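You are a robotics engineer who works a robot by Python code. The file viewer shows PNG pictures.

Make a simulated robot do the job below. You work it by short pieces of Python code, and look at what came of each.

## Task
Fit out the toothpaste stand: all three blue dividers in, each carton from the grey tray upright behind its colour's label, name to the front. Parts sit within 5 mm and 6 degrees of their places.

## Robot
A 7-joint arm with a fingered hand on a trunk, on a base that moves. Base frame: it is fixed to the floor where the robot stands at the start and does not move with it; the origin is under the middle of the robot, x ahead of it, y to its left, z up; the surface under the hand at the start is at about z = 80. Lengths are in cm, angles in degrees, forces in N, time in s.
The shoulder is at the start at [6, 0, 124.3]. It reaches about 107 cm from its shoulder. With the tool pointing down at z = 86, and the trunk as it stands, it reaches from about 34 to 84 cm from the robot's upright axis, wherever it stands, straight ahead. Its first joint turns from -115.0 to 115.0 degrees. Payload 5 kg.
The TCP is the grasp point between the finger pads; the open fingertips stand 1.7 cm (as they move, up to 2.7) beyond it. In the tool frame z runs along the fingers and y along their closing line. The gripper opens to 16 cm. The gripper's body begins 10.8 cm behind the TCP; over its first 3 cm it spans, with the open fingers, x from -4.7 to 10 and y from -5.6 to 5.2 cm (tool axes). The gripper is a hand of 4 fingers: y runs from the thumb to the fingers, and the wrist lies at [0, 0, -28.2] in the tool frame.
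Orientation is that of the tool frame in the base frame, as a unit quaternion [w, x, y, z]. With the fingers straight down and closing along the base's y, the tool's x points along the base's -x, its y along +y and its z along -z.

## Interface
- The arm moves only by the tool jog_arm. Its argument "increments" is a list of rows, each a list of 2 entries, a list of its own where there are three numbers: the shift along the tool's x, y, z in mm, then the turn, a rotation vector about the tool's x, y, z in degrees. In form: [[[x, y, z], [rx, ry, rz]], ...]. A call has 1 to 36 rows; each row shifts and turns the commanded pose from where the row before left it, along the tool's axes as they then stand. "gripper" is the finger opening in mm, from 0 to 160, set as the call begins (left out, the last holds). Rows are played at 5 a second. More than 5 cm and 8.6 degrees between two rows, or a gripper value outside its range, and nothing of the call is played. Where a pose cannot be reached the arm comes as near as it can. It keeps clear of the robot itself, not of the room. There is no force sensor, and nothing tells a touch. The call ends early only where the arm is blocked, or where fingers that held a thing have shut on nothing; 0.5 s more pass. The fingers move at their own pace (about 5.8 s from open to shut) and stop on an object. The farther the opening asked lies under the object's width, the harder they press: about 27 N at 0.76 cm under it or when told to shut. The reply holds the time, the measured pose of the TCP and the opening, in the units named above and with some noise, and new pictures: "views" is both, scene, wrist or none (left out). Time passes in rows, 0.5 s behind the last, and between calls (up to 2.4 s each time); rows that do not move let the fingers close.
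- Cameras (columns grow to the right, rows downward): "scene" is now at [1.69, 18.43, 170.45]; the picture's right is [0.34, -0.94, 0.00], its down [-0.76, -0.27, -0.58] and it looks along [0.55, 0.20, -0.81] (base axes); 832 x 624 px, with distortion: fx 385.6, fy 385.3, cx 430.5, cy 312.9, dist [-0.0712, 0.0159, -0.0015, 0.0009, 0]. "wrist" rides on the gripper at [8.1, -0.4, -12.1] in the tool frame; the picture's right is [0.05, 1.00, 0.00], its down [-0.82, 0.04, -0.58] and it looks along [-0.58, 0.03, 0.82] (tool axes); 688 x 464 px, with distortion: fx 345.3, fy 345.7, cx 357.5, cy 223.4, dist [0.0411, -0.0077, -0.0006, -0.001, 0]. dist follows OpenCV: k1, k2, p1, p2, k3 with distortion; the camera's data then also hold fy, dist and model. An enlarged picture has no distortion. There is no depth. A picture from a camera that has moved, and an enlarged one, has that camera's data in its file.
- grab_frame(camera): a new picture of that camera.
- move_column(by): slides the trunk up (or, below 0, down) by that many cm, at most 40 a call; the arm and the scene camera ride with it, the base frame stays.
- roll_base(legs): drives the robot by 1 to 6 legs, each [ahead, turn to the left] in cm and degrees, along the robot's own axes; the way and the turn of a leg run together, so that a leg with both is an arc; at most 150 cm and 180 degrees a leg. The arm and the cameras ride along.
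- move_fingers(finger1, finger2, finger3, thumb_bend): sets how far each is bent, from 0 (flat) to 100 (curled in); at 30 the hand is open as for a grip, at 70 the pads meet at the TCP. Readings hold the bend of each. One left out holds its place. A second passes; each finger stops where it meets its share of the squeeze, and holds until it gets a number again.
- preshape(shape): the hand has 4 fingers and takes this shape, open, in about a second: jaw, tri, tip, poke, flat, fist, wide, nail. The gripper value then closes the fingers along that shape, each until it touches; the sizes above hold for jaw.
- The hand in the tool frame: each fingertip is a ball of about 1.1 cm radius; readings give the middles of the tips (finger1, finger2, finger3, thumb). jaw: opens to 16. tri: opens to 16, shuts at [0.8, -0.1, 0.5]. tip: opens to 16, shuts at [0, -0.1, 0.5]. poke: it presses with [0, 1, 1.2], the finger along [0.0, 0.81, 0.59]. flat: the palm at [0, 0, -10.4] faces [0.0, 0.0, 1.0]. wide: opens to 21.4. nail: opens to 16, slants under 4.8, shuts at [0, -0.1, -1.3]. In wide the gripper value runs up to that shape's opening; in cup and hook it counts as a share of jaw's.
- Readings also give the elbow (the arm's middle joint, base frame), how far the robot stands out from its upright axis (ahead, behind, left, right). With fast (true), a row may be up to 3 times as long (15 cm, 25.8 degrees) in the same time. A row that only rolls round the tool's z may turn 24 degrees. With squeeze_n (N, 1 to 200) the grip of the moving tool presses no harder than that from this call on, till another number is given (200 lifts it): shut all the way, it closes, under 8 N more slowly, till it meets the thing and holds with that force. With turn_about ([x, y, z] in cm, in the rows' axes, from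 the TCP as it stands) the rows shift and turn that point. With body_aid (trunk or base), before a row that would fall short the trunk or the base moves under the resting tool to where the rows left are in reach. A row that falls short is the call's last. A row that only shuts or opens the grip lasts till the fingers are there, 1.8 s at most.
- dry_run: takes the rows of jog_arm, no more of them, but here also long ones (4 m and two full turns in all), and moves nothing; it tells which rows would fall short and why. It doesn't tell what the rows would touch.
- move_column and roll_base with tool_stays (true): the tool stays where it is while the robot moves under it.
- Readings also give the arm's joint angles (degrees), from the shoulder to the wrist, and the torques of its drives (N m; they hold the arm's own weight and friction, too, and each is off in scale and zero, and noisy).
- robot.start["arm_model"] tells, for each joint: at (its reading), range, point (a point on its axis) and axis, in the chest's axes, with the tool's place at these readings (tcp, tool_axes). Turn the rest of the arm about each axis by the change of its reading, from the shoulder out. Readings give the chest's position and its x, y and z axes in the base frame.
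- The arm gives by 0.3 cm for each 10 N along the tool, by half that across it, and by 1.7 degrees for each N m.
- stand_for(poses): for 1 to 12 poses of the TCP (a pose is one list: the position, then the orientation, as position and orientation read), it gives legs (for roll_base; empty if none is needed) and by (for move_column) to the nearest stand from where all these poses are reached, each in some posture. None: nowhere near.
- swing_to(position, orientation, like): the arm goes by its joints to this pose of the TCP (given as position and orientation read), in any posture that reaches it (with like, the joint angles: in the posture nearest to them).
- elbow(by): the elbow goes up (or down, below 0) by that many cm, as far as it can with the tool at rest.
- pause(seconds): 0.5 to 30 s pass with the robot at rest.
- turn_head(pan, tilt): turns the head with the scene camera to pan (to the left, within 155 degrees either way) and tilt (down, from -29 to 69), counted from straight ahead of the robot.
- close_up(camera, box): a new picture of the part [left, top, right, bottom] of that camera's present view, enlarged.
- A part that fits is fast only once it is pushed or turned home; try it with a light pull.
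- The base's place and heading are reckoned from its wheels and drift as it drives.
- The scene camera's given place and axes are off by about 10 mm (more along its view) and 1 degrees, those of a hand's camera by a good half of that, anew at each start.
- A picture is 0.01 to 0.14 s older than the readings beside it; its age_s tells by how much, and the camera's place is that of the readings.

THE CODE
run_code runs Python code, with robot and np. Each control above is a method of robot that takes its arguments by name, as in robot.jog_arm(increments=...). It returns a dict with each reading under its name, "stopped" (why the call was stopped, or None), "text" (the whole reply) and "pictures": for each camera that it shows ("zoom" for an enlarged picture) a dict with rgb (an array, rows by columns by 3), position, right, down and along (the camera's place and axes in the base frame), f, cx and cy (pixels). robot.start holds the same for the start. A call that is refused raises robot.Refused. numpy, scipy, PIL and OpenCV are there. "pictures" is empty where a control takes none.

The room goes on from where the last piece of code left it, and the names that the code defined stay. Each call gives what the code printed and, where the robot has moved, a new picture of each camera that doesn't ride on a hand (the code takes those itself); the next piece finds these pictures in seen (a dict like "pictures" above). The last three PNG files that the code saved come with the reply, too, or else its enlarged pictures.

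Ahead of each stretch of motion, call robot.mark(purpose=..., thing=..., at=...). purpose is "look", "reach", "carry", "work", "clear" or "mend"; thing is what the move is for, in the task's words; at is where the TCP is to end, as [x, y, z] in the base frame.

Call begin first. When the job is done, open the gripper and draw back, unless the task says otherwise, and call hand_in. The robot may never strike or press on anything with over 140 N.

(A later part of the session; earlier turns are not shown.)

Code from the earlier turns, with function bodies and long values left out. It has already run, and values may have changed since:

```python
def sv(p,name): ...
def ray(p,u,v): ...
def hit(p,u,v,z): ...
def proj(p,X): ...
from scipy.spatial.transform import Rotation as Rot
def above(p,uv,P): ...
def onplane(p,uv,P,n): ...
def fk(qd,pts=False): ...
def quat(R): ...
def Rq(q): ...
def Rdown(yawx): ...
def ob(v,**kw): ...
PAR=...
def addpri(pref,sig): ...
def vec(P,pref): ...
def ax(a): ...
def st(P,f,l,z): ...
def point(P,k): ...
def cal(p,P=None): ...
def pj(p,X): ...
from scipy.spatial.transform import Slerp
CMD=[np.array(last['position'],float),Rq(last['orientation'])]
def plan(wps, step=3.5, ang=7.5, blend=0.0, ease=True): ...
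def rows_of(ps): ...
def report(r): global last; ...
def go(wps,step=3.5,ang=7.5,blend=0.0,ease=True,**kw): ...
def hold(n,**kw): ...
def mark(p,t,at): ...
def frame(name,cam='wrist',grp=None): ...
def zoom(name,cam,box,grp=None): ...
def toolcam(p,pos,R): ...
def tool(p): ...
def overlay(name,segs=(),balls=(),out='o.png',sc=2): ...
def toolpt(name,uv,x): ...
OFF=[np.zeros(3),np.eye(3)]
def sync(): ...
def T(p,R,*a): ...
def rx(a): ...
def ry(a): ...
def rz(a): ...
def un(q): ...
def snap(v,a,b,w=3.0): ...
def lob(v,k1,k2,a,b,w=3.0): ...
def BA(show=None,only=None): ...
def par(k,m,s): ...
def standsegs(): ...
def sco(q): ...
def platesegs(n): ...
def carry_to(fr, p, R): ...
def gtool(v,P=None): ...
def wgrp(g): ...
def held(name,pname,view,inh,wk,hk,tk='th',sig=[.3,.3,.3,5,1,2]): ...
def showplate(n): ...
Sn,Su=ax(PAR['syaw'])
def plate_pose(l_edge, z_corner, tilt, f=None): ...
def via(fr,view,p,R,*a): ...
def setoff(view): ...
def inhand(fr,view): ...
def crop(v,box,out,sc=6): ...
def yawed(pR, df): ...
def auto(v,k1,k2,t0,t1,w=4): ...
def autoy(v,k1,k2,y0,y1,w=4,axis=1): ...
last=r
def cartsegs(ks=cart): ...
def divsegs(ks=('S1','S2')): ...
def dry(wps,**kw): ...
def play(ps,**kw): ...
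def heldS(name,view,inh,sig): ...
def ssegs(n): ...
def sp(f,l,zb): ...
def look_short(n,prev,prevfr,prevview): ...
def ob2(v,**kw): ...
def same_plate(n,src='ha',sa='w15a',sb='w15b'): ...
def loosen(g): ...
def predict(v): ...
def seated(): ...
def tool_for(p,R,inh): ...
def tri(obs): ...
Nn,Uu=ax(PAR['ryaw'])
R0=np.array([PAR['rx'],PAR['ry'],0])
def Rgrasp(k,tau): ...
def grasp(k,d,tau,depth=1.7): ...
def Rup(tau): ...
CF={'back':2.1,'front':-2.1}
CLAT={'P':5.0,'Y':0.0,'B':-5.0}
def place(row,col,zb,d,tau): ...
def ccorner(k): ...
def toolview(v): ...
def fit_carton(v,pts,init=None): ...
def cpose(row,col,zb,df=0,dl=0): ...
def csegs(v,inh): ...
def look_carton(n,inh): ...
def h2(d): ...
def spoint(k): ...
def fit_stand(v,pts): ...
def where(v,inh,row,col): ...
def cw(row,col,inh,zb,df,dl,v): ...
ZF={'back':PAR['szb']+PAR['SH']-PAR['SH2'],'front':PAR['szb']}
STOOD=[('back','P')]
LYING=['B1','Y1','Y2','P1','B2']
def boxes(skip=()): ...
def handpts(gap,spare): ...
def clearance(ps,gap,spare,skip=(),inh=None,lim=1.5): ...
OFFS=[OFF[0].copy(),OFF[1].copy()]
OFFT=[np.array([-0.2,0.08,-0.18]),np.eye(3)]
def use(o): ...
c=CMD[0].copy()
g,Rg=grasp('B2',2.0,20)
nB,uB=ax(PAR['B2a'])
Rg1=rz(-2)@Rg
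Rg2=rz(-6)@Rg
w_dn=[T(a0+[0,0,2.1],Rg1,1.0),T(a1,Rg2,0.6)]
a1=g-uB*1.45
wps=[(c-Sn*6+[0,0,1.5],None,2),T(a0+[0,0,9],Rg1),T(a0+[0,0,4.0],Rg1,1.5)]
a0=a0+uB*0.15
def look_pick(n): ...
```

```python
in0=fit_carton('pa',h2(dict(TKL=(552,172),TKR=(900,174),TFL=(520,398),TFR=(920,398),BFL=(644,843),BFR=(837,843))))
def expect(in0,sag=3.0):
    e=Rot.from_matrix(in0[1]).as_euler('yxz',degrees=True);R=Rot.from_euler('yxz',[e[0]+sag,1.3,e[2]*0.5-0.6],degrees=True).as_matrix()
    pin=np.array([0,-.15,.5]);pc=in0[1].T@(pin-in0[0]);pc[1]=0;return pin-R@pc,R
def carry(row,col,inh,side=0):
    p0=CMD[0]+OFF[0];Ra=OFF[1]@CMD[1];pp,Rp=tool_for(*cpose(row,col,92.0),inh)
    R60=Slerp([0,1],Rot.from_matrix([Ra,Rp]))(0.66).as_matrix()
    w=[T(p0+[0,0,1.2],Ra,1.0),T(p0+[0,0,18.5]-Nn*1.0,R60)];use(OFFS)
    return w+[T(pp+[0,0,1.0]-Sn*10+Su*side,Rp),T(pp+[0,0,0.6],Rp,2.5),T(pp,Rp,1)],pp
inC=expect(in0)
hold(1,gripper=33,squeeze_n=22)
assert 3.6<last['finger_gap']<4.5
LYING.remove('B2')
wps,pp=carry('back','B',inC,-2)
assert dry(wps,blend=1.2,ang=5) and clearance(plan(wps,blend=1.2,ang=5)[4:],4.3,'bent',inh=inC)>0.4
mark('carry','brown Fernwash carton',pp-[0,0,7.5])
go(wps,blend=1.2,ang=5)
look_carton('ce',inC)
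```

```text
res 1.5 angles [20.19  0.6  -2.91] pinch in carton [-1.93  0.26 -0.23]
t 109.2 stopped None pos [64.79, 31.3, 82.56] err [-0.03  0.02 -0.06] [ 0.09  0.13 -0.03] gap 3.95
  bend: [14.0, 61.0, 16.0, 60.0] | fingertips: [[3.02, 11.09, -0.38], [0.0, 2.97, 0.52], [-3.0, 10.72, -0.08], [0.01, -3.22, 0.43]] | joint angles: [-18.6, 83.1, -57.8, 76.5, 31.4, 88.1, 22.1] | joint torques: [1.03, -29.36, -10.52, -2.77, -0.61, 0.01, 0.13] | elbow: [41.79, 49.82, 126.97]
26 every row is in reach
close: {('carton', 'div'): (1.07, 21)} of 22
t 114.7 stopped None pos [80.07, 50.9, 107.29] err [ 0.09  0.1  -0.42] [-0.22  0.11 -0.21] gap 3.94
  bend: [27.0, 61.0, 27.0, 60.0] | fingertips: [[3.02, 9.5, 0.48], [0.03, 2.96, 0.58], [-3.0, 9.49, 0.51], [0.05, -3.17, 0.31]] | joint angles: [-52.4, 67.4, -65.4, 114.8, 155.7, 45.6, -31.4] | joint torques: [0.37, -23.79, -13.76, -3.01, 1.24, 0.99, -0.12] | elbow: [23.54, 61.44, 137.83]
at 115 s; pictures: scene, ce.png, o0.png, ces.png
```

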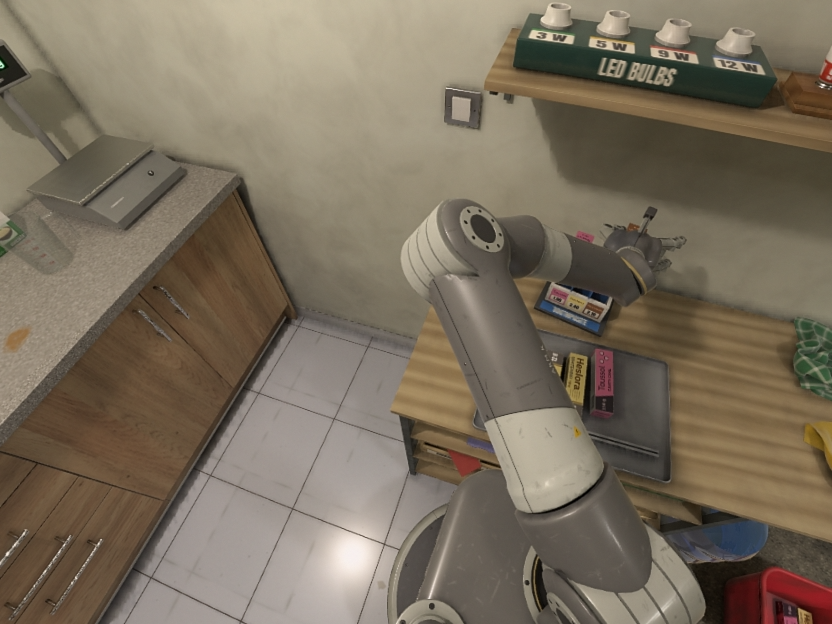

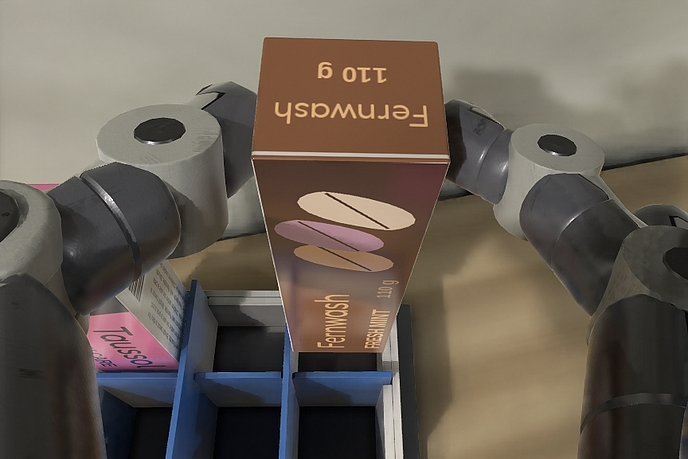

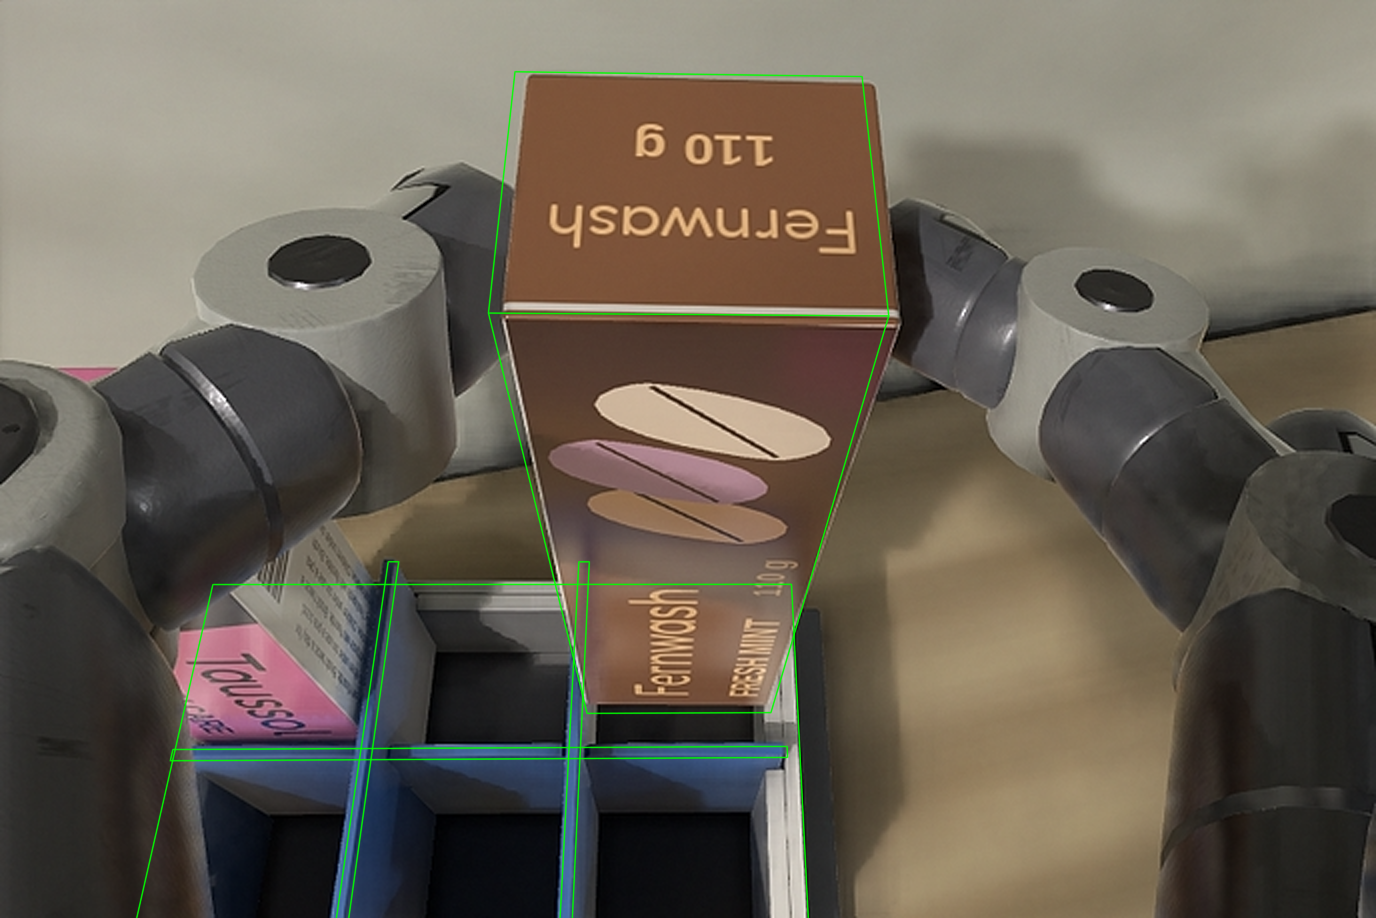

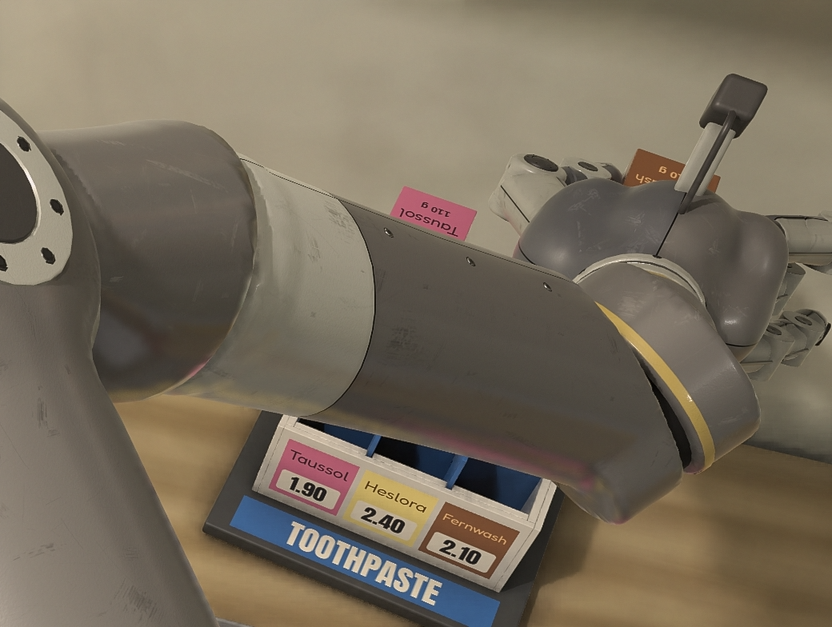

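```python
inC=fit_carton('ce',h2(dict(TKL=(527,75),TKR=(875,84),TFL=(503,317),TFR=(900,325),BFL=(586,703),BFR=(769,705))))
zoom('ce2','wrist',[210,280,450,464],'Wce');overlay('ce2',[],[(spoint(k),0.25) for k in('D1B','D1F','D2F','LR','FR','FL')],out='o0.png',sc=2)
```

```text
res 0.8 angles [23.99  1.18 -1.37] pinch in carton [-1.84 -0.19 -0.24]
at 115 s; pictures: ce2.png, o0.png
```

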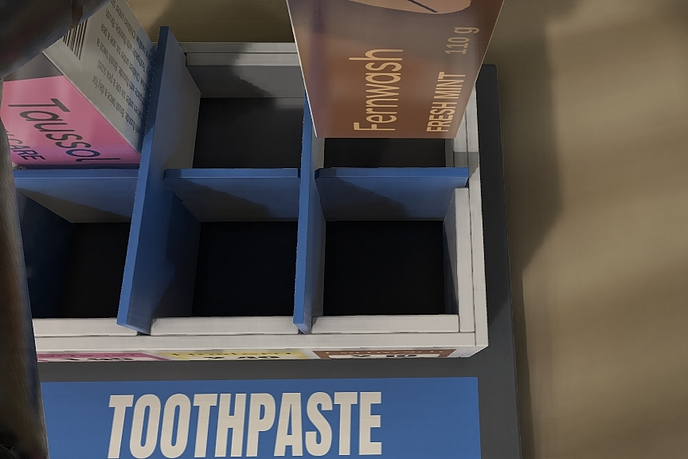

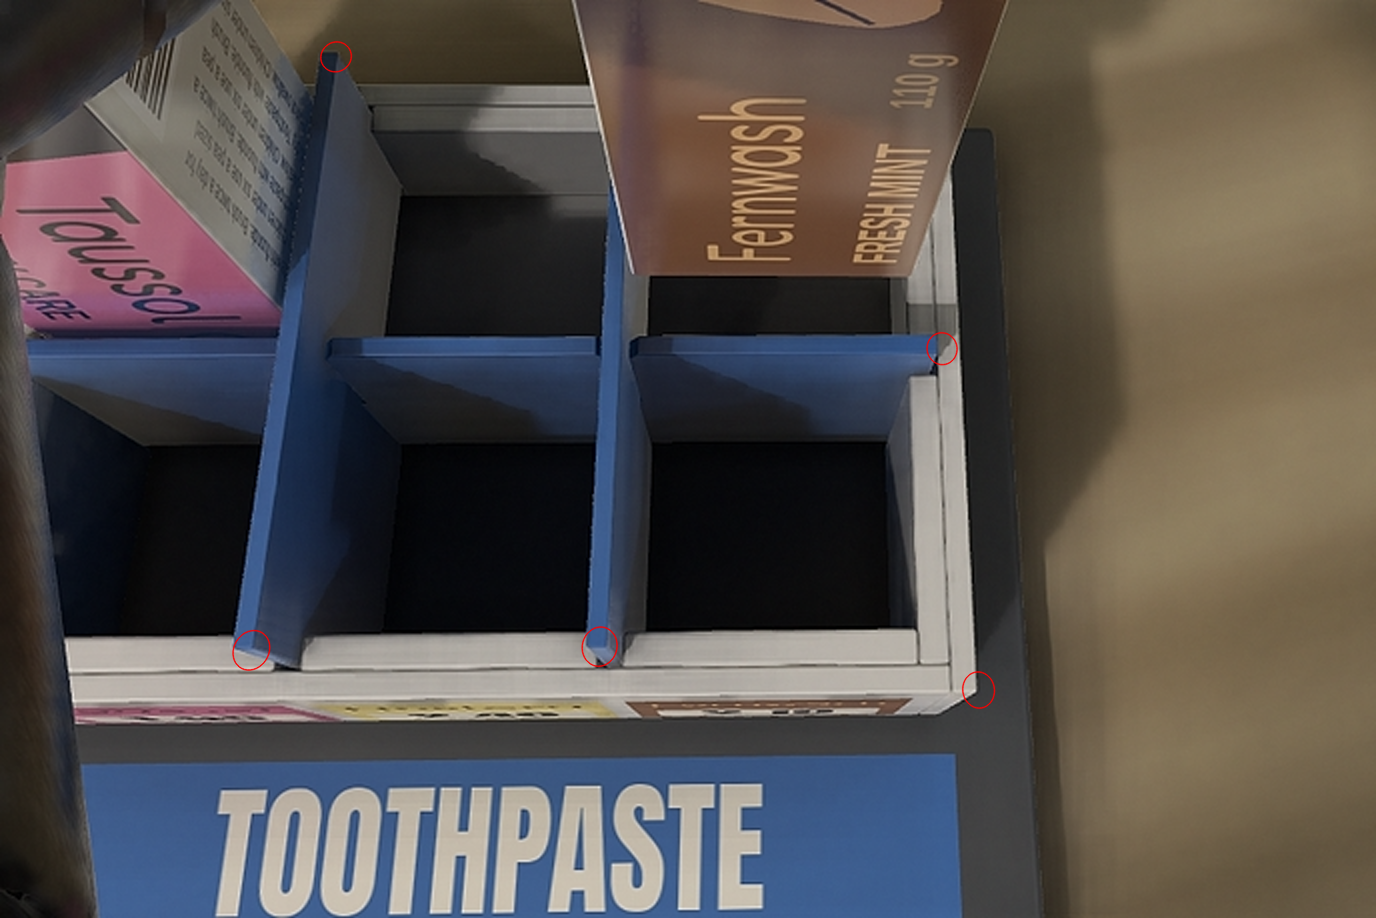

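```python
fit_stand('ce2',h2(dict(D1B=(330,52),LR=(937,344),D2F=(597,645),D1F=(245,647),FR=(976,692))));where('ce2',inC,'back','B')
def insert(row,col,inh,zend):
    sf=1 if row=='back' else -1;sl={'P':1,'Y':0,'B':-1}[col]
    return [cw(row,col,inh,91.3,.25*sf,.2*sl,.5),cw(row,col,inh,89.0,.25*sf,0.05*sl,.7),cw(row,col,inh,88.3,-.04*sf,-.03*sl,.3),cw(row,col,inh,zend,-.04*sf,-.03*sl,.35)]
def seat(row,col,inh): return [cw(row,col,inh,ZF[row]+0.7,0,0,.8),cw(row,col,inh,ZF[row]+0.03,0,0,.3)]
wps=insert('back','B',inC,87.4)
assert dry(wps+seat('back','B',inC));clearance(plan(wps+seat('back','B',inC)),5.2,'bent',lim=2.5)
go(wps)
look_carton('cf',inC)
```

```text
stand res [ 0.4  0.3  1.1  1.  -1.  -0.  -0.   0.8 -0.3 -1.8]
off [-0.39  0.14 -0.38] [-0.08  0.31  0.1 ]
top [-0.   -0.17 21.02]
bottom [ 0.22 -0.03  3.81]
turn [-0.38  0.74  0.48]
17 every row is in reach
close: {('th', 'backP'): (0.95, 16)} of 17
t 117.6 stopped None pos [79.9, 51.11, 103.07] err [ 0.02  0.14 -0.28] [-0.19  0.1   0.03] gap 3.94
  bend: [27.0, 61.0, 27.0, 60.0] | fingertips: [[3.02, 9.5, 0.48], [0.03, 2.96, 0.58], [-3.0, 9.49, 0.51], [0.05, -3.17, 0.31]] | joint angles: [-51.6, 72.8, -63.2, 113.4, 159.0, 47.5, -31.9] | joint torques: [1.11, -24.24, -13.79, -2.71, 1.25, 0.84, -0.08] | elbow: [24.47, 62.14, 133.98]
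at 118 s; pictures: scene, cf.png, o0.png, cfs.png
```

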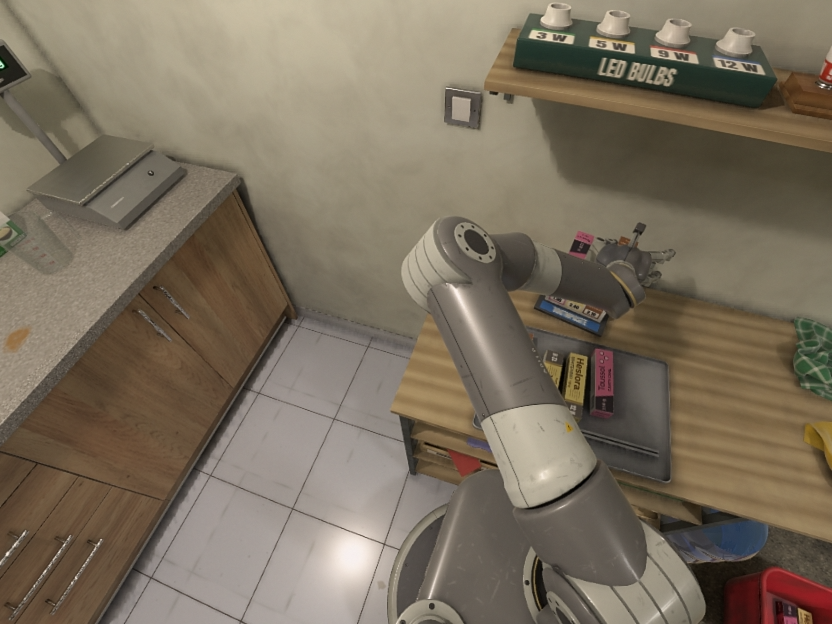

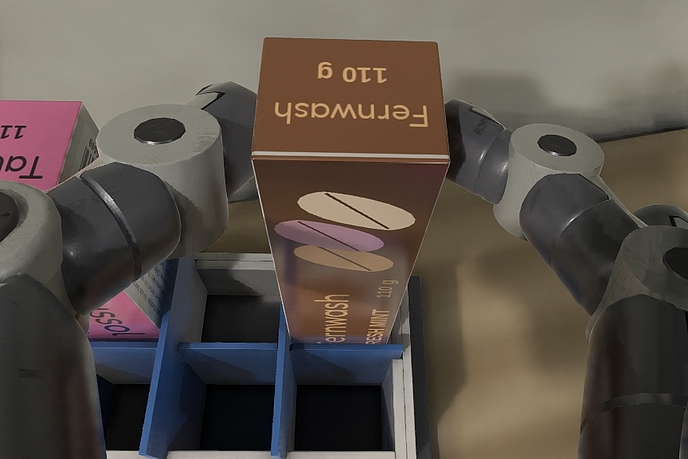

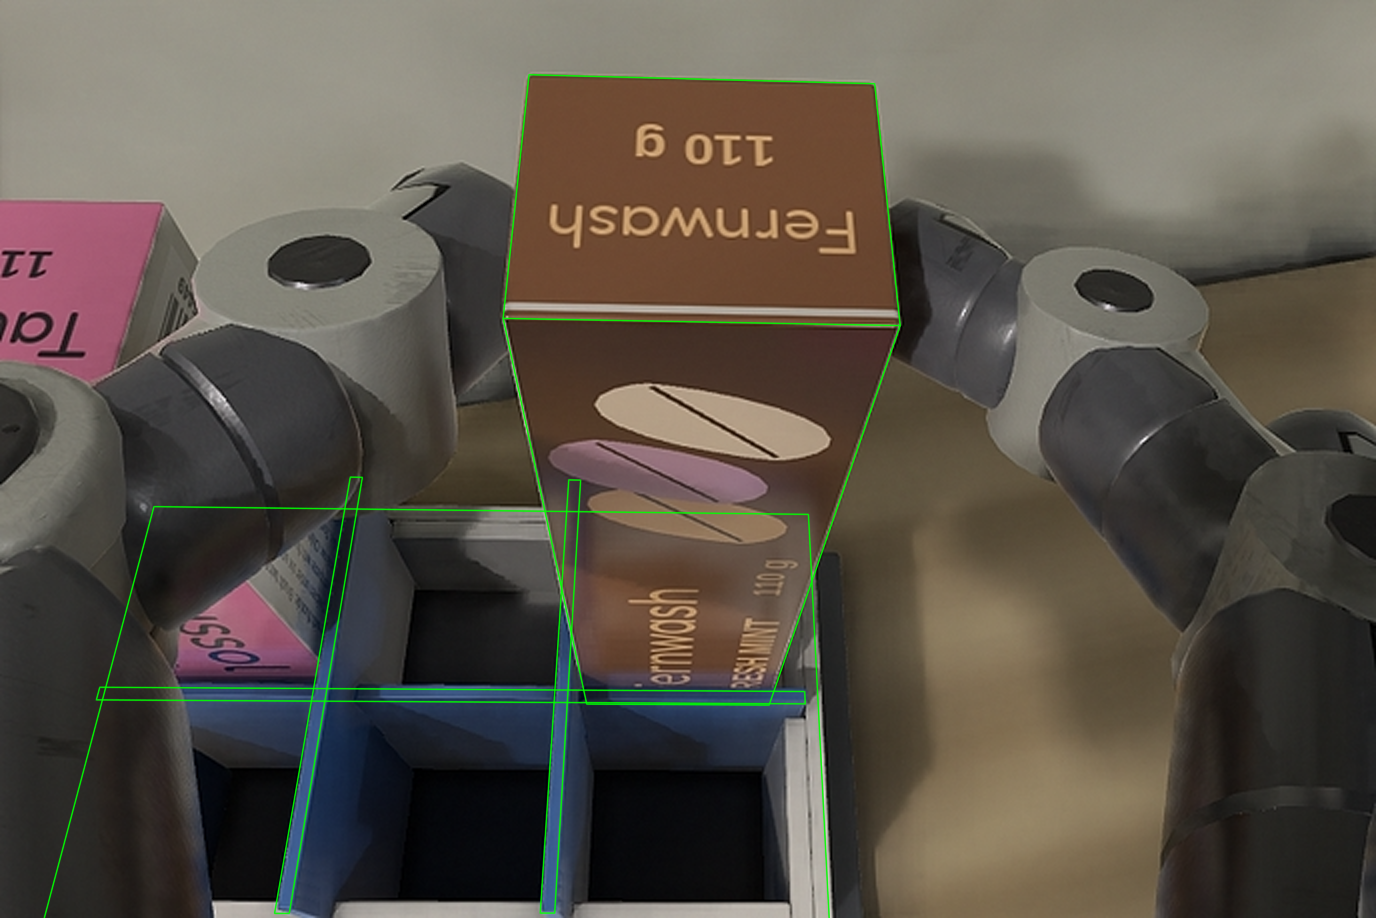

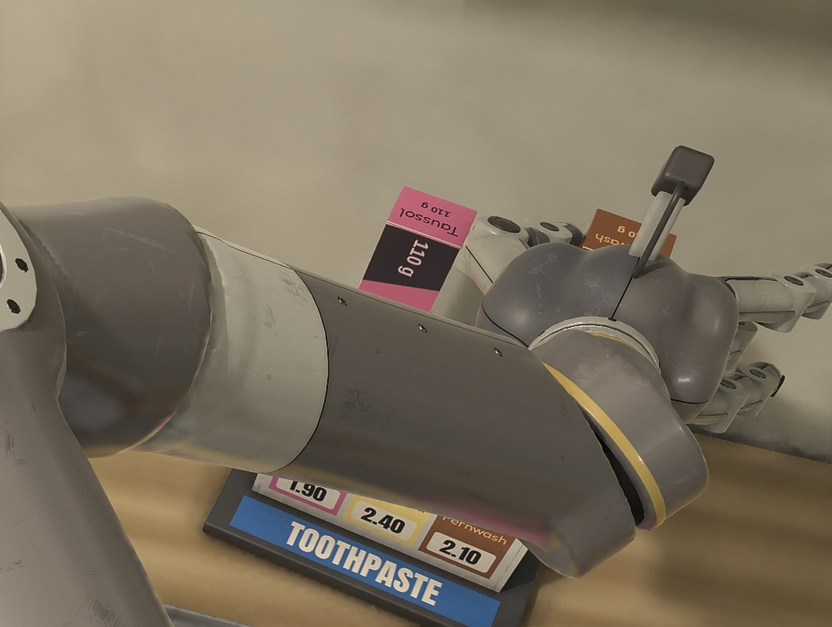

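```python
go(seat('back','B',inC))
c=CMD[0].copy();OFFS=[(OFFS[0]+OFF[0])/2,OFF[1].copy()]
mark('clear','brown Fernwash carton',c-Sn*6+[0,0,1.5])
hold(1,gripper=53);assert last['finger_gap']>4.9
zoom('cg','wrist',[130,90,570,400],'Wcg')
STOOD.append(('back','B'));use(OFFT)
g,Rg=grasp('P1',1.65,14,1.8)
wps=[(c-Sn*6+[0,0,1.5],None,2),T(g+[0,0,9]-Nn*1,Rg),T(g+[0,0,4.0],Rg,1.5)]
w_dn=[T(g,Rg,1.0)]
print(dry(wps+w_dn,blend=1.2,ang=6));clearance(plan(wps+w_dn,blend=1.2,ang=6),5.3,'flat',lim=2.5)
```

```text
t 119.2 stopped None pos [80.03, 51.03, 100.23] err [ 0.1   0.08 -0.24] [-0.09  0.11  0.09] gap 3.94
  bend: [27.0, 61.0, 27.0, 60.0] | fingertips: [[3.02, 9.5, 0.48], [0.03, 2.96, 0.58], [-3.0, 9.49, 0.51], [0.05, -3.17, 0.31]] | joint angles: [-51.1, 76.6, -61.9, 111.9, 162.1, 48.5, -32.2] | joint torques: [1.68, -24.57, -13.46, -1.51, 1.22, 0.84, -0.03] | elbow: [25.01, 62.7, 131.66]
t 120.7 stopped None pos [79.85, 51.04, 100.0] err [-0.08  0.09 -0.47] [-0.2   0.25  0.03] gap 5.36
  bend: [2.0, 57.0, 2.0, 56.0] | fingertips: [[3.08, 12.41, -1.41], [-0.02, 3.66, 0.62], [-2.98, 12.28, -1.3], [0.02, -3.89, 0.45]] | joint angles: [-51.1, 76.6, -61.9, 112.1, 162.2, 48.6, -32.2] | joint torques: [0.82, -24.45, -12.92, -1.09, 0.9, 0.86, -0.07] | elbow: [24.82, 62.85, 131.21]
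27 every row is in reach
True
close: {('f2', 'backB'): (0.54, 1), ('th', 'backP'): (1.11, 0), ('th', 'backB'): (0.3, 0), ('f2', 'P1'): (0.47, 23), ('th', 'Y2'): (0.18, 26), ('th', 'P1'): (0.37, 23)} of 27
at 121 s; pictures: scene, cg.png
```

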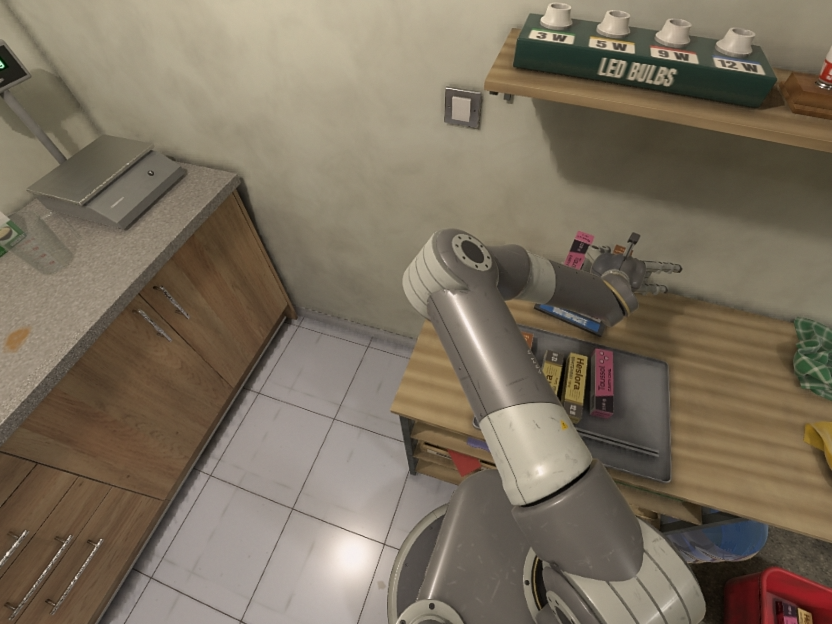

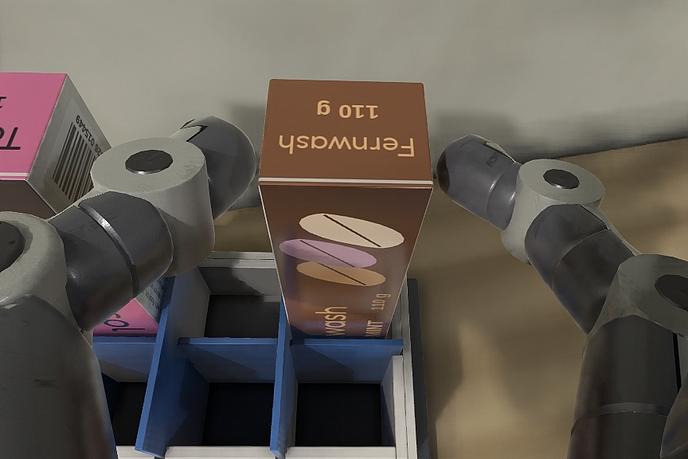

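```python
mark('reach','second pink Taussol carton',g)
go(wps,blend=1.2,ang=6)
def look_pre(n):
    zoom(n,'wrist',[130,60,530,340],'W'+n);predict(n);overlay(n,cartsegs(LYING),out='o0.png',sc=1)
look_pre('pb');zoom('s22','scene',[515,190,645,330],'S22');
```

```text
t 125.6 stopped None pos [63.75, 40.66, 86.32] err [ 0.06  0.07 -0.21] [-0.26  0.13 -0.24] gap 5.37
  bend: [2.0, 57.0, 2.0, 56.0] | fingertips: [[3.04, 12.17, -1.29], [-0.02, 3.66, 0.62], [-2.98, 12.28, -1.3], [0.02, -3.89, 0.45]] | joint angles: [-26.1, 69.7, -48.2, 85.1, 26.4, 73.5, 28.7] | joint torques: [-0.11, -29.7, -9.5, -4.09, -0.43, -0.07, 0.05] | elbow: [37.32, 52.86, 135.31]
at 126 s; pictures: scene, pb.png, o0.png, s22.png
```

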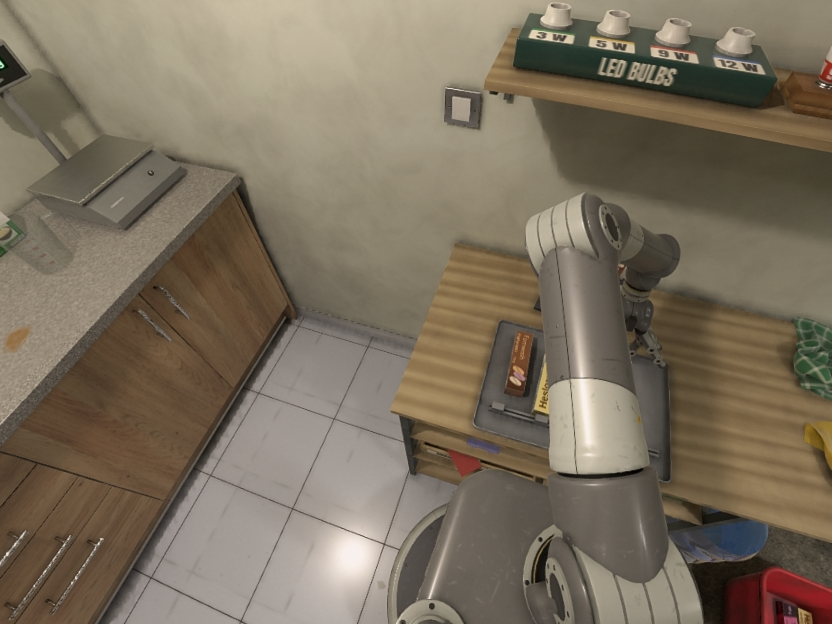

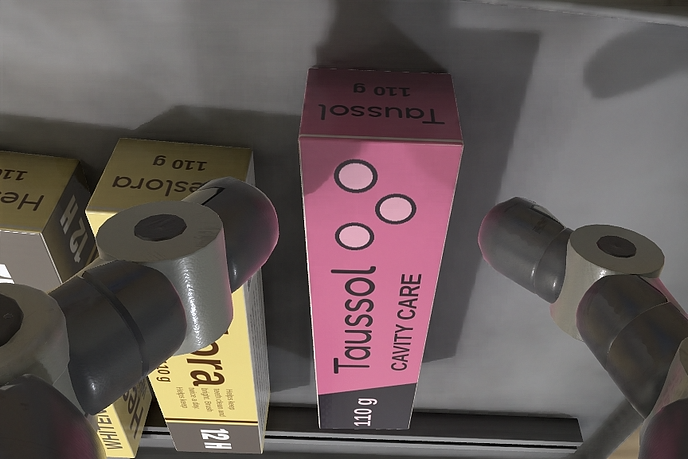

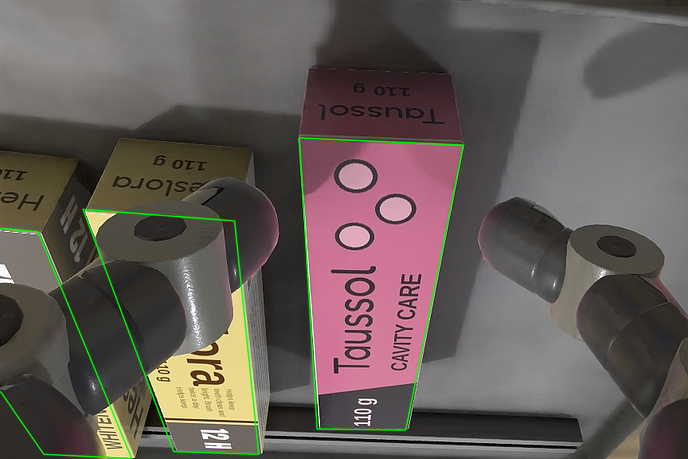

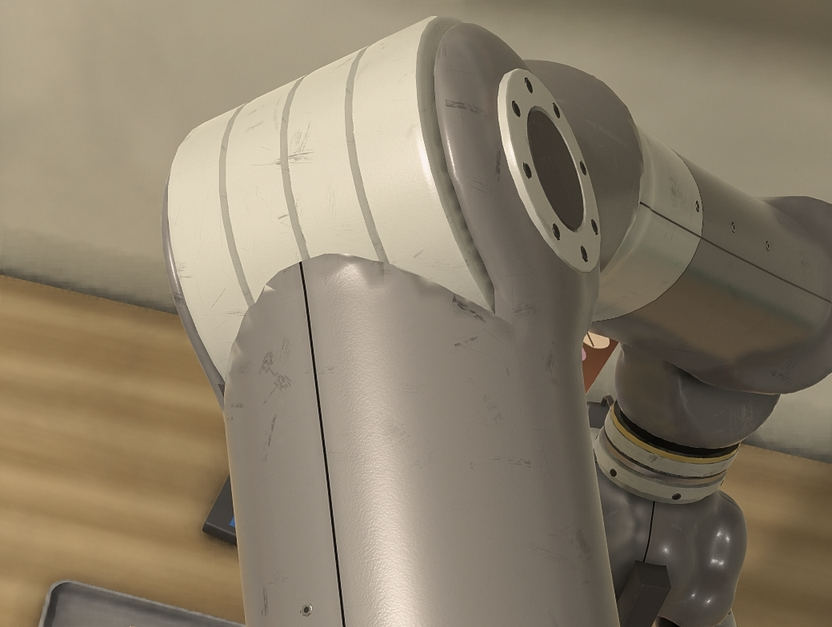

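```python
go(w_dn)
zoom('pc','wrist',[130,90,530,370],'Wpc')
Rc=Rdown(PAR['P1a']);tp=CMD[0]+OFF[0];tR=OFF[1]@CMD[1]
in0=(tR.T@(np.array([PAR['P1x'],PAR['P1y'],PAR['cz']-1.8])-tp),tR.T@Rc);inC=expect(in0)
LYING.remove('P1')
wps,pp=carry('front','P',inC,-2)
full=wps+insert('front','P',inC,87.4)+seat('front','P',inC)
print(dry(full,blend=1.2,ang=5));clearance(plan(wps,blend=1.2,ang=5),4.3,'bent',inh=inC);clearance(plan(full,blend=1.2,ang=5)[-15:],5.3,'bent',lim=2)
```

```text
t 127.3 stopped None pos [63.79, 40.68, 82.37] err [ 0.1   0.09 -0.16] [-0.02  0.19 -0.15] gap 5.37
  bend: [2.0, 57.0, 2.0, 56.0] | fingertips: [[3.04, 12.17, -1.29], [-0.02, 3.66, 0.62], [-2.98, 12.28, -1.3], [0.02, -3.89, 0.45]] | joint angles: [-25.1, 73.7, -46.9, 83.1, 29.7, 71.3, 29.0] | joint torques: [1.36, -29.1, -8.39, -4.02, -0.23, -0.24, 0.07] | elbow: [38.16, 52.87, 132.78]
23 every row is in reach
True
close: {('th', 'Y2'): (0.14, 1), ('carton', 'div'): (1.08, 25), ('carton', 'backP'): (0.6, 25)} of 26
close: {('th', 'backP'): (1.53, 6), ('f2', 'backP'): (1.78, 7), ('f1', 'backB'): (0.6, 9)} of 15
at 127 s; pictures: scene, pc.png
```

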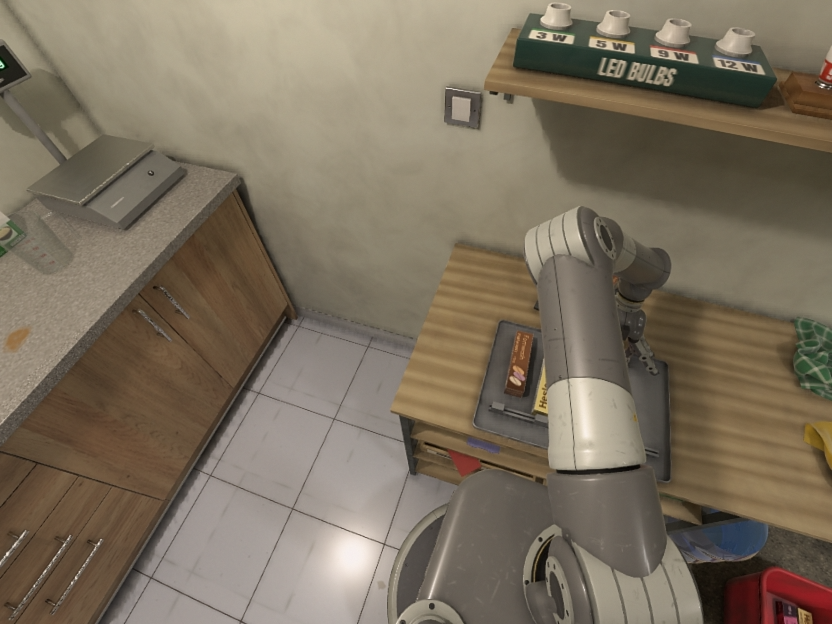

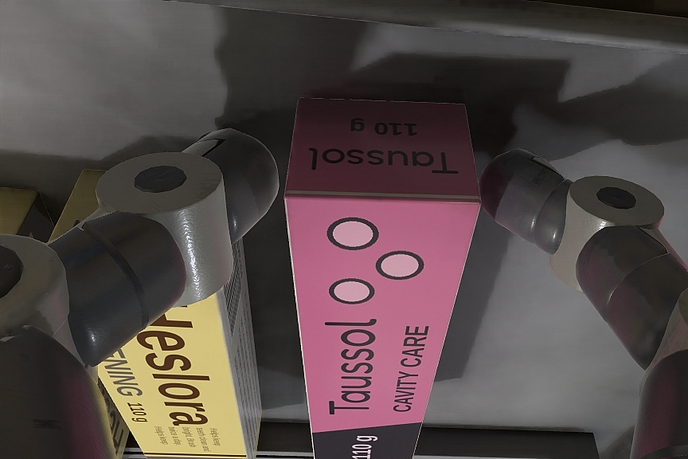

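```python
def carry(row,col,inh,side=0,df=0):
    use(OFFT);p0=CMD[0]+OFF[0];Ra=OFF[1]@CMD[1];pp,Rp=tool_for(*cpose(row,col,92.0,df),inh)
    R60=Slerp([0,1],Rot.from_matrix([Ra,Rp]))(0.66).as_matrix()
    w=[T(p0+[0,0,1.2],Ra,1.0),T(p0+[0,0,18.5]-Nn*1.0,R60)];use(OFFS)
    return w+[T(pp+[0,0,1.0]-Sn*(10 if row=='back' else 7)+Su*side,Rp),T(pp+[0,0,0.6],Rp,2.5),T(pp,Rp,1)],pp
hold(1,gripper=33,squeeze_n=22);assert 3.6<last['finger_gap']<4.5
wps,pp=carry('front','P',inC,-2,-0.7)
mark('carry','second pink Taussol carton',pp-[0,0,10.8])
go(wps,blend=1.2,ang=5)
def look_carton(n,inh):
    zoom(n,'wrist',[170,120,530,400],'W'+n);predict(n);overlay(n,csegs(n,inh),out='o0.png',sc=2)
    zoom(n+'2','wrist',[220,250,500,464],'W'+n);overlay(n+'2',[],[(spoint(k),0.25) for k in('D1B','D2B','D1F','D2F','LR','LL','FR','FL','BR','BL')],out='o1.png',sc=2)
    import os;os.remove(n+'.png');os.remove(n+'2.png')
look_carton('ch',inC)
```

```text
t 128.6 stopped None pos [63.8, 40.69, 82.35] err [ 0.11  0.1  -0.18] [ 0.    0.08 -0.15] gap 3.98
  bend: [12.0, 62.0, 12.0, 59.0] | fingertips: [[2.99, 11.09, -0.43], [0.07, 2.71, 0.6], [-2.92, 11.23, -0.52], [-0.04, -3.27, 0.3]] | joint angles: [-25.1, 73.7, -46.9, 83.2, 29.8, 71.2, 29.0] | joint torques: [0.15, -28.13, -9.09, -3.76, -0.48, -0.03, 0.02] | elbow: [38.16, 52.87, 132.78]
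t 134.1 stopped None pos [73.24, 59.79, 107.74] err [ 0.01  0.23 -0.27] [-0.31  0.43 -0.17] gap 3.85
  bend: [16.0, 62.0, 28.0, 60.0] | fingertips: [[2.97, 10.7, -0.15], [-0.02, 2.84, 0.61], [-2.94, 9.37, 0.4], [0.02, -3.26, 0.4]] | joint angles: [-75.1, 93.0, -79.8, 118.5, 157.7, 39.8, 1.9] | joint torques: [-0.01, -21.56, -15.25, 2.73, 1.15, -0.17, -0.08] | elbow: [9.59, 66.31, 121.88]
at 134 s; pictures: scene, o0.png, o1.png
```

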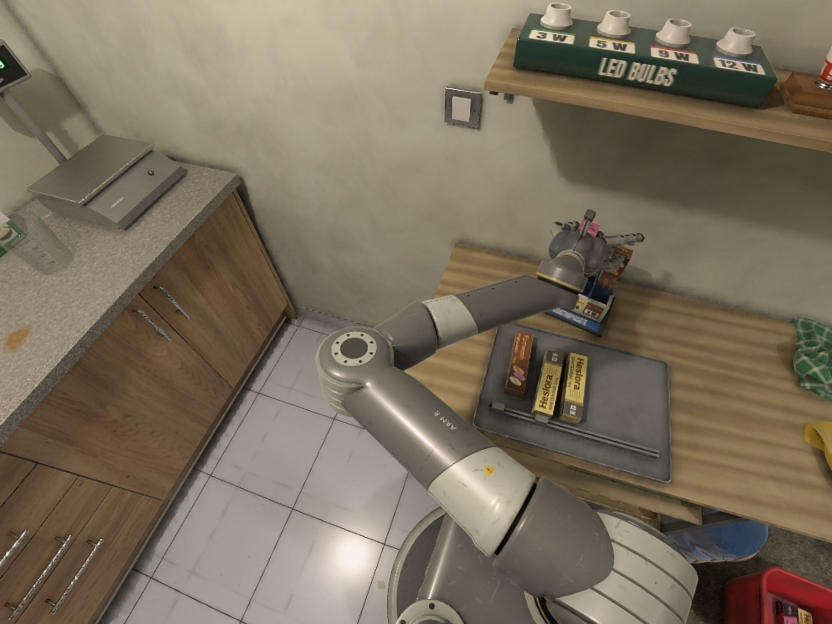

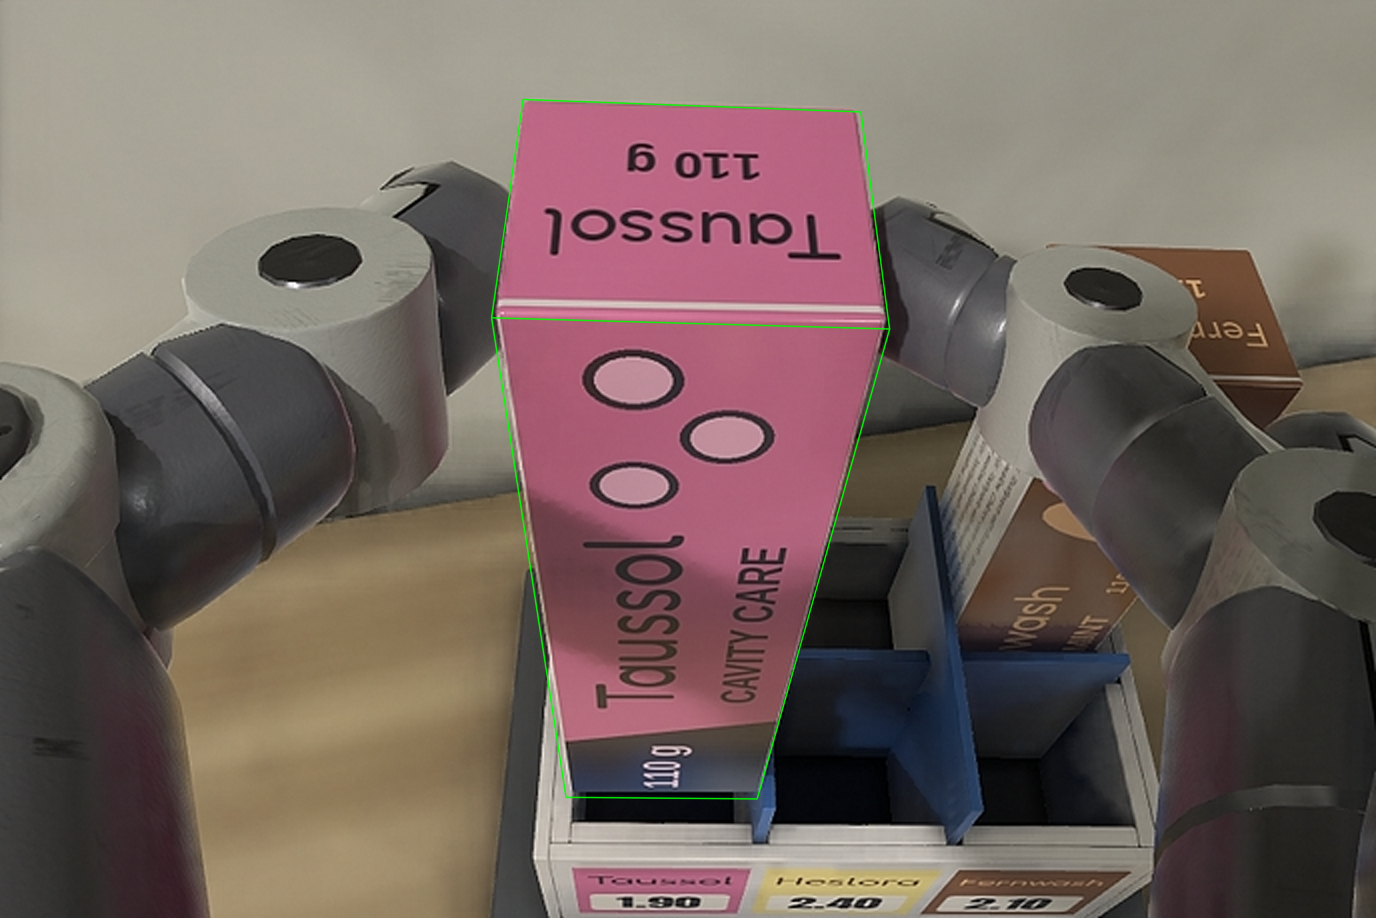

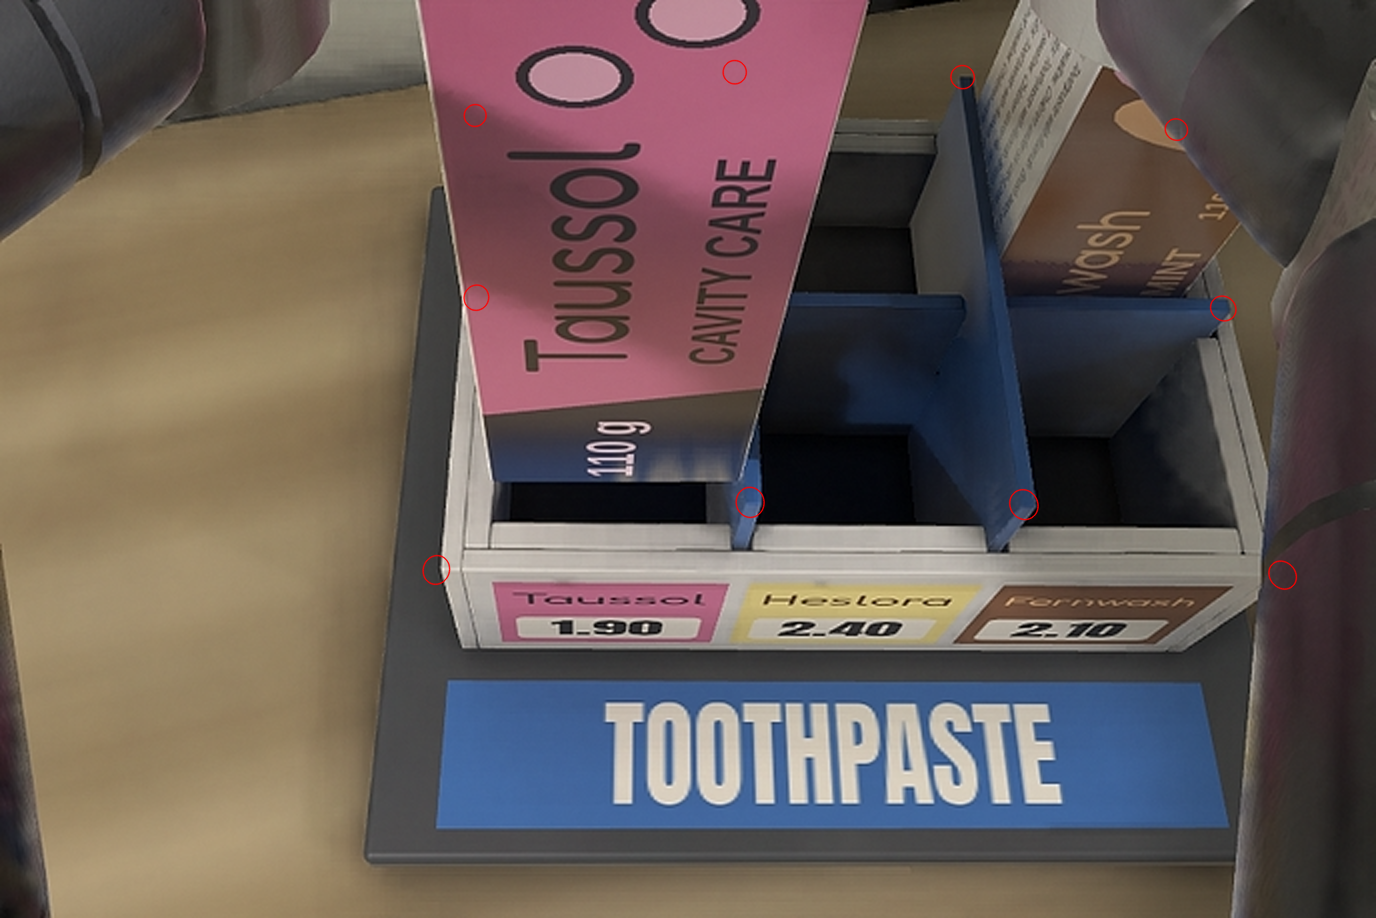

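```python
inC=fit_carton('ch',h2(dict(TKL=(524,101),TKR=(855,110),TFL=(497,314),TFR=(884,322),BFL=(571,792),BFR=(759,793))))
fit_stand('ch2',h2(dict(D2B=(966,76),LR=(1229,305),D2F=(1028,505),D1F=(753,502),FL=(441,567),FLb=(460,647),FRb=(1182,652))));where('ch2',inC,'front','P')
wps=insert('front','P',inC,87.4)
assert dry(wps+seat('front','P',inC));clearance(plan(wps+seat('front','P',inC)),5.2,'bent',lim=2.5)
go(wps)
def quick(n,inh):
    zoom(n,'wrist',[170,120,530,400],'W'+n);predict(n);overlay(n,csegs(n,inh)+seated(),out='o0.png',sc=1)
quick('ci',inC)
```

```text
res 0.4 angles [16.79  1.62 -0.97] pinch in carton [-1.44 -0.06 -0.23]
stand res [ 0.4 -0.3 -0.2  1.2  0.4 -0.3  0.6 -0.  -0.8  1.2  0.4 -0.3 -1.  -1.3]
off [-0.37  0.21 -0.4 ] [-0.02  0.39  0.15]
top [-0.41  0.05 20.95]
bottom [-0.5  -0.01  3.74]
turn [ 0.45 -0.29 -0.19]
20 would fall short: row 13, 14, 15, 16, 17, 18 (row 13: the arm would meet the robot's body; short by 0.8 cm and 0.0 degrees; another posture of the arm reaches the last pose; with body_aid the robot looks for a place from which the rows are in reach)
Traceback (most recent call last):
  File "code74", line 5, in <module>
    assert dry(wps+seat('front','P',inC));clearance(plan(wps+seat('front','P',inC)),5.2,'bent',lim=2.5)
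           ~~~^^^^^^^^^^^^^^^^^^^^^^^^^^^
AssertionError
at 134 s; pictures: scene
```

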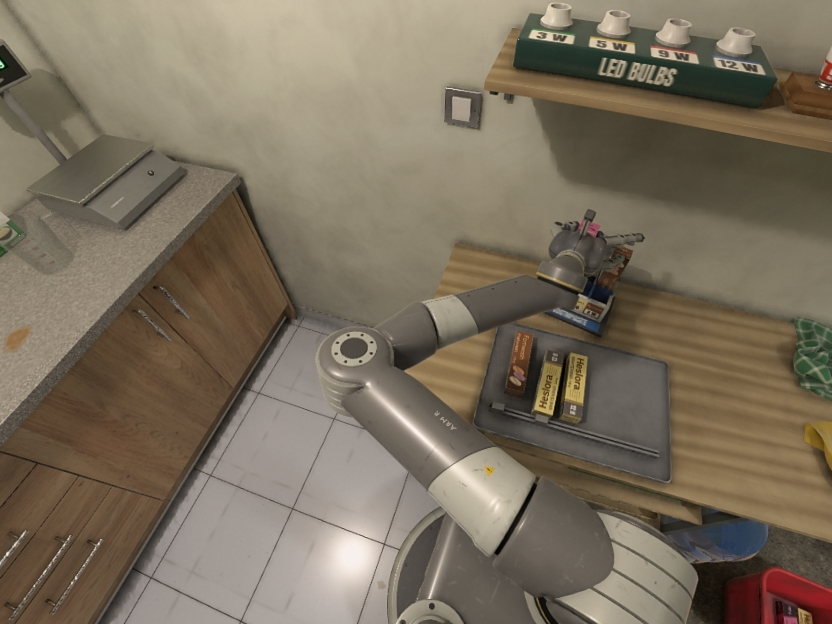

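```python
for ze in(87.4,87.0,86.5,86.0): print(ze,end=' ');dry(insert('front','P',inC,ze))
wps=insert('front','P',inC,87.4)[:3]
assert dry(wps);clearance(plan(wps+seat('front','P',inC)),5.2,'bent',lim=2.5)
go(wps)
def quick(n,inh):
    zoom(n,'wrist',[170,120,530,400],'W'+n);predict(n);overlay(n,csegs(n,inh)+seated(),out='o0.png',sc=1)
look_carton('ci',inC)
```

```text
87.4 11 every row is in reach
87.0 13 every row is in reach
86.5 14 every row is in reach
86.0 15 every row is in reach
9 every row is in reach
close: {('th', 'backP'): (1.69, 10), ('f2', 'backP'): (1.96, 10), ('f1', 'backB'): (0.92, 14)} of 19
t 136.2 stopped None pos [73.71, 59.81, 104.24] err [ 0.02  0.22 -0.38] [-0.33  0.18 -0.16] gap 3.85
  bend: [16.0, 62.0, 28.0, 60.0] | fingertips: [[2.97, 10.7, -0.15], [-0.02, 2.84, 0.61], [-2.94, 9.37, 0.4], [0.02, -3.26, 0.4]] | joint angles: [-75.9, 102.7, -80.6, 116.5, 158.6, 39.1, 11.6] | joint torques: [0.36, -20.9, -15.27, 4.44, 0.97, -0.53, -0.02] | elbow: [9.33, 64.87, 115.55]
at 136 s; pictures: scene, o0.png, o1.png
```

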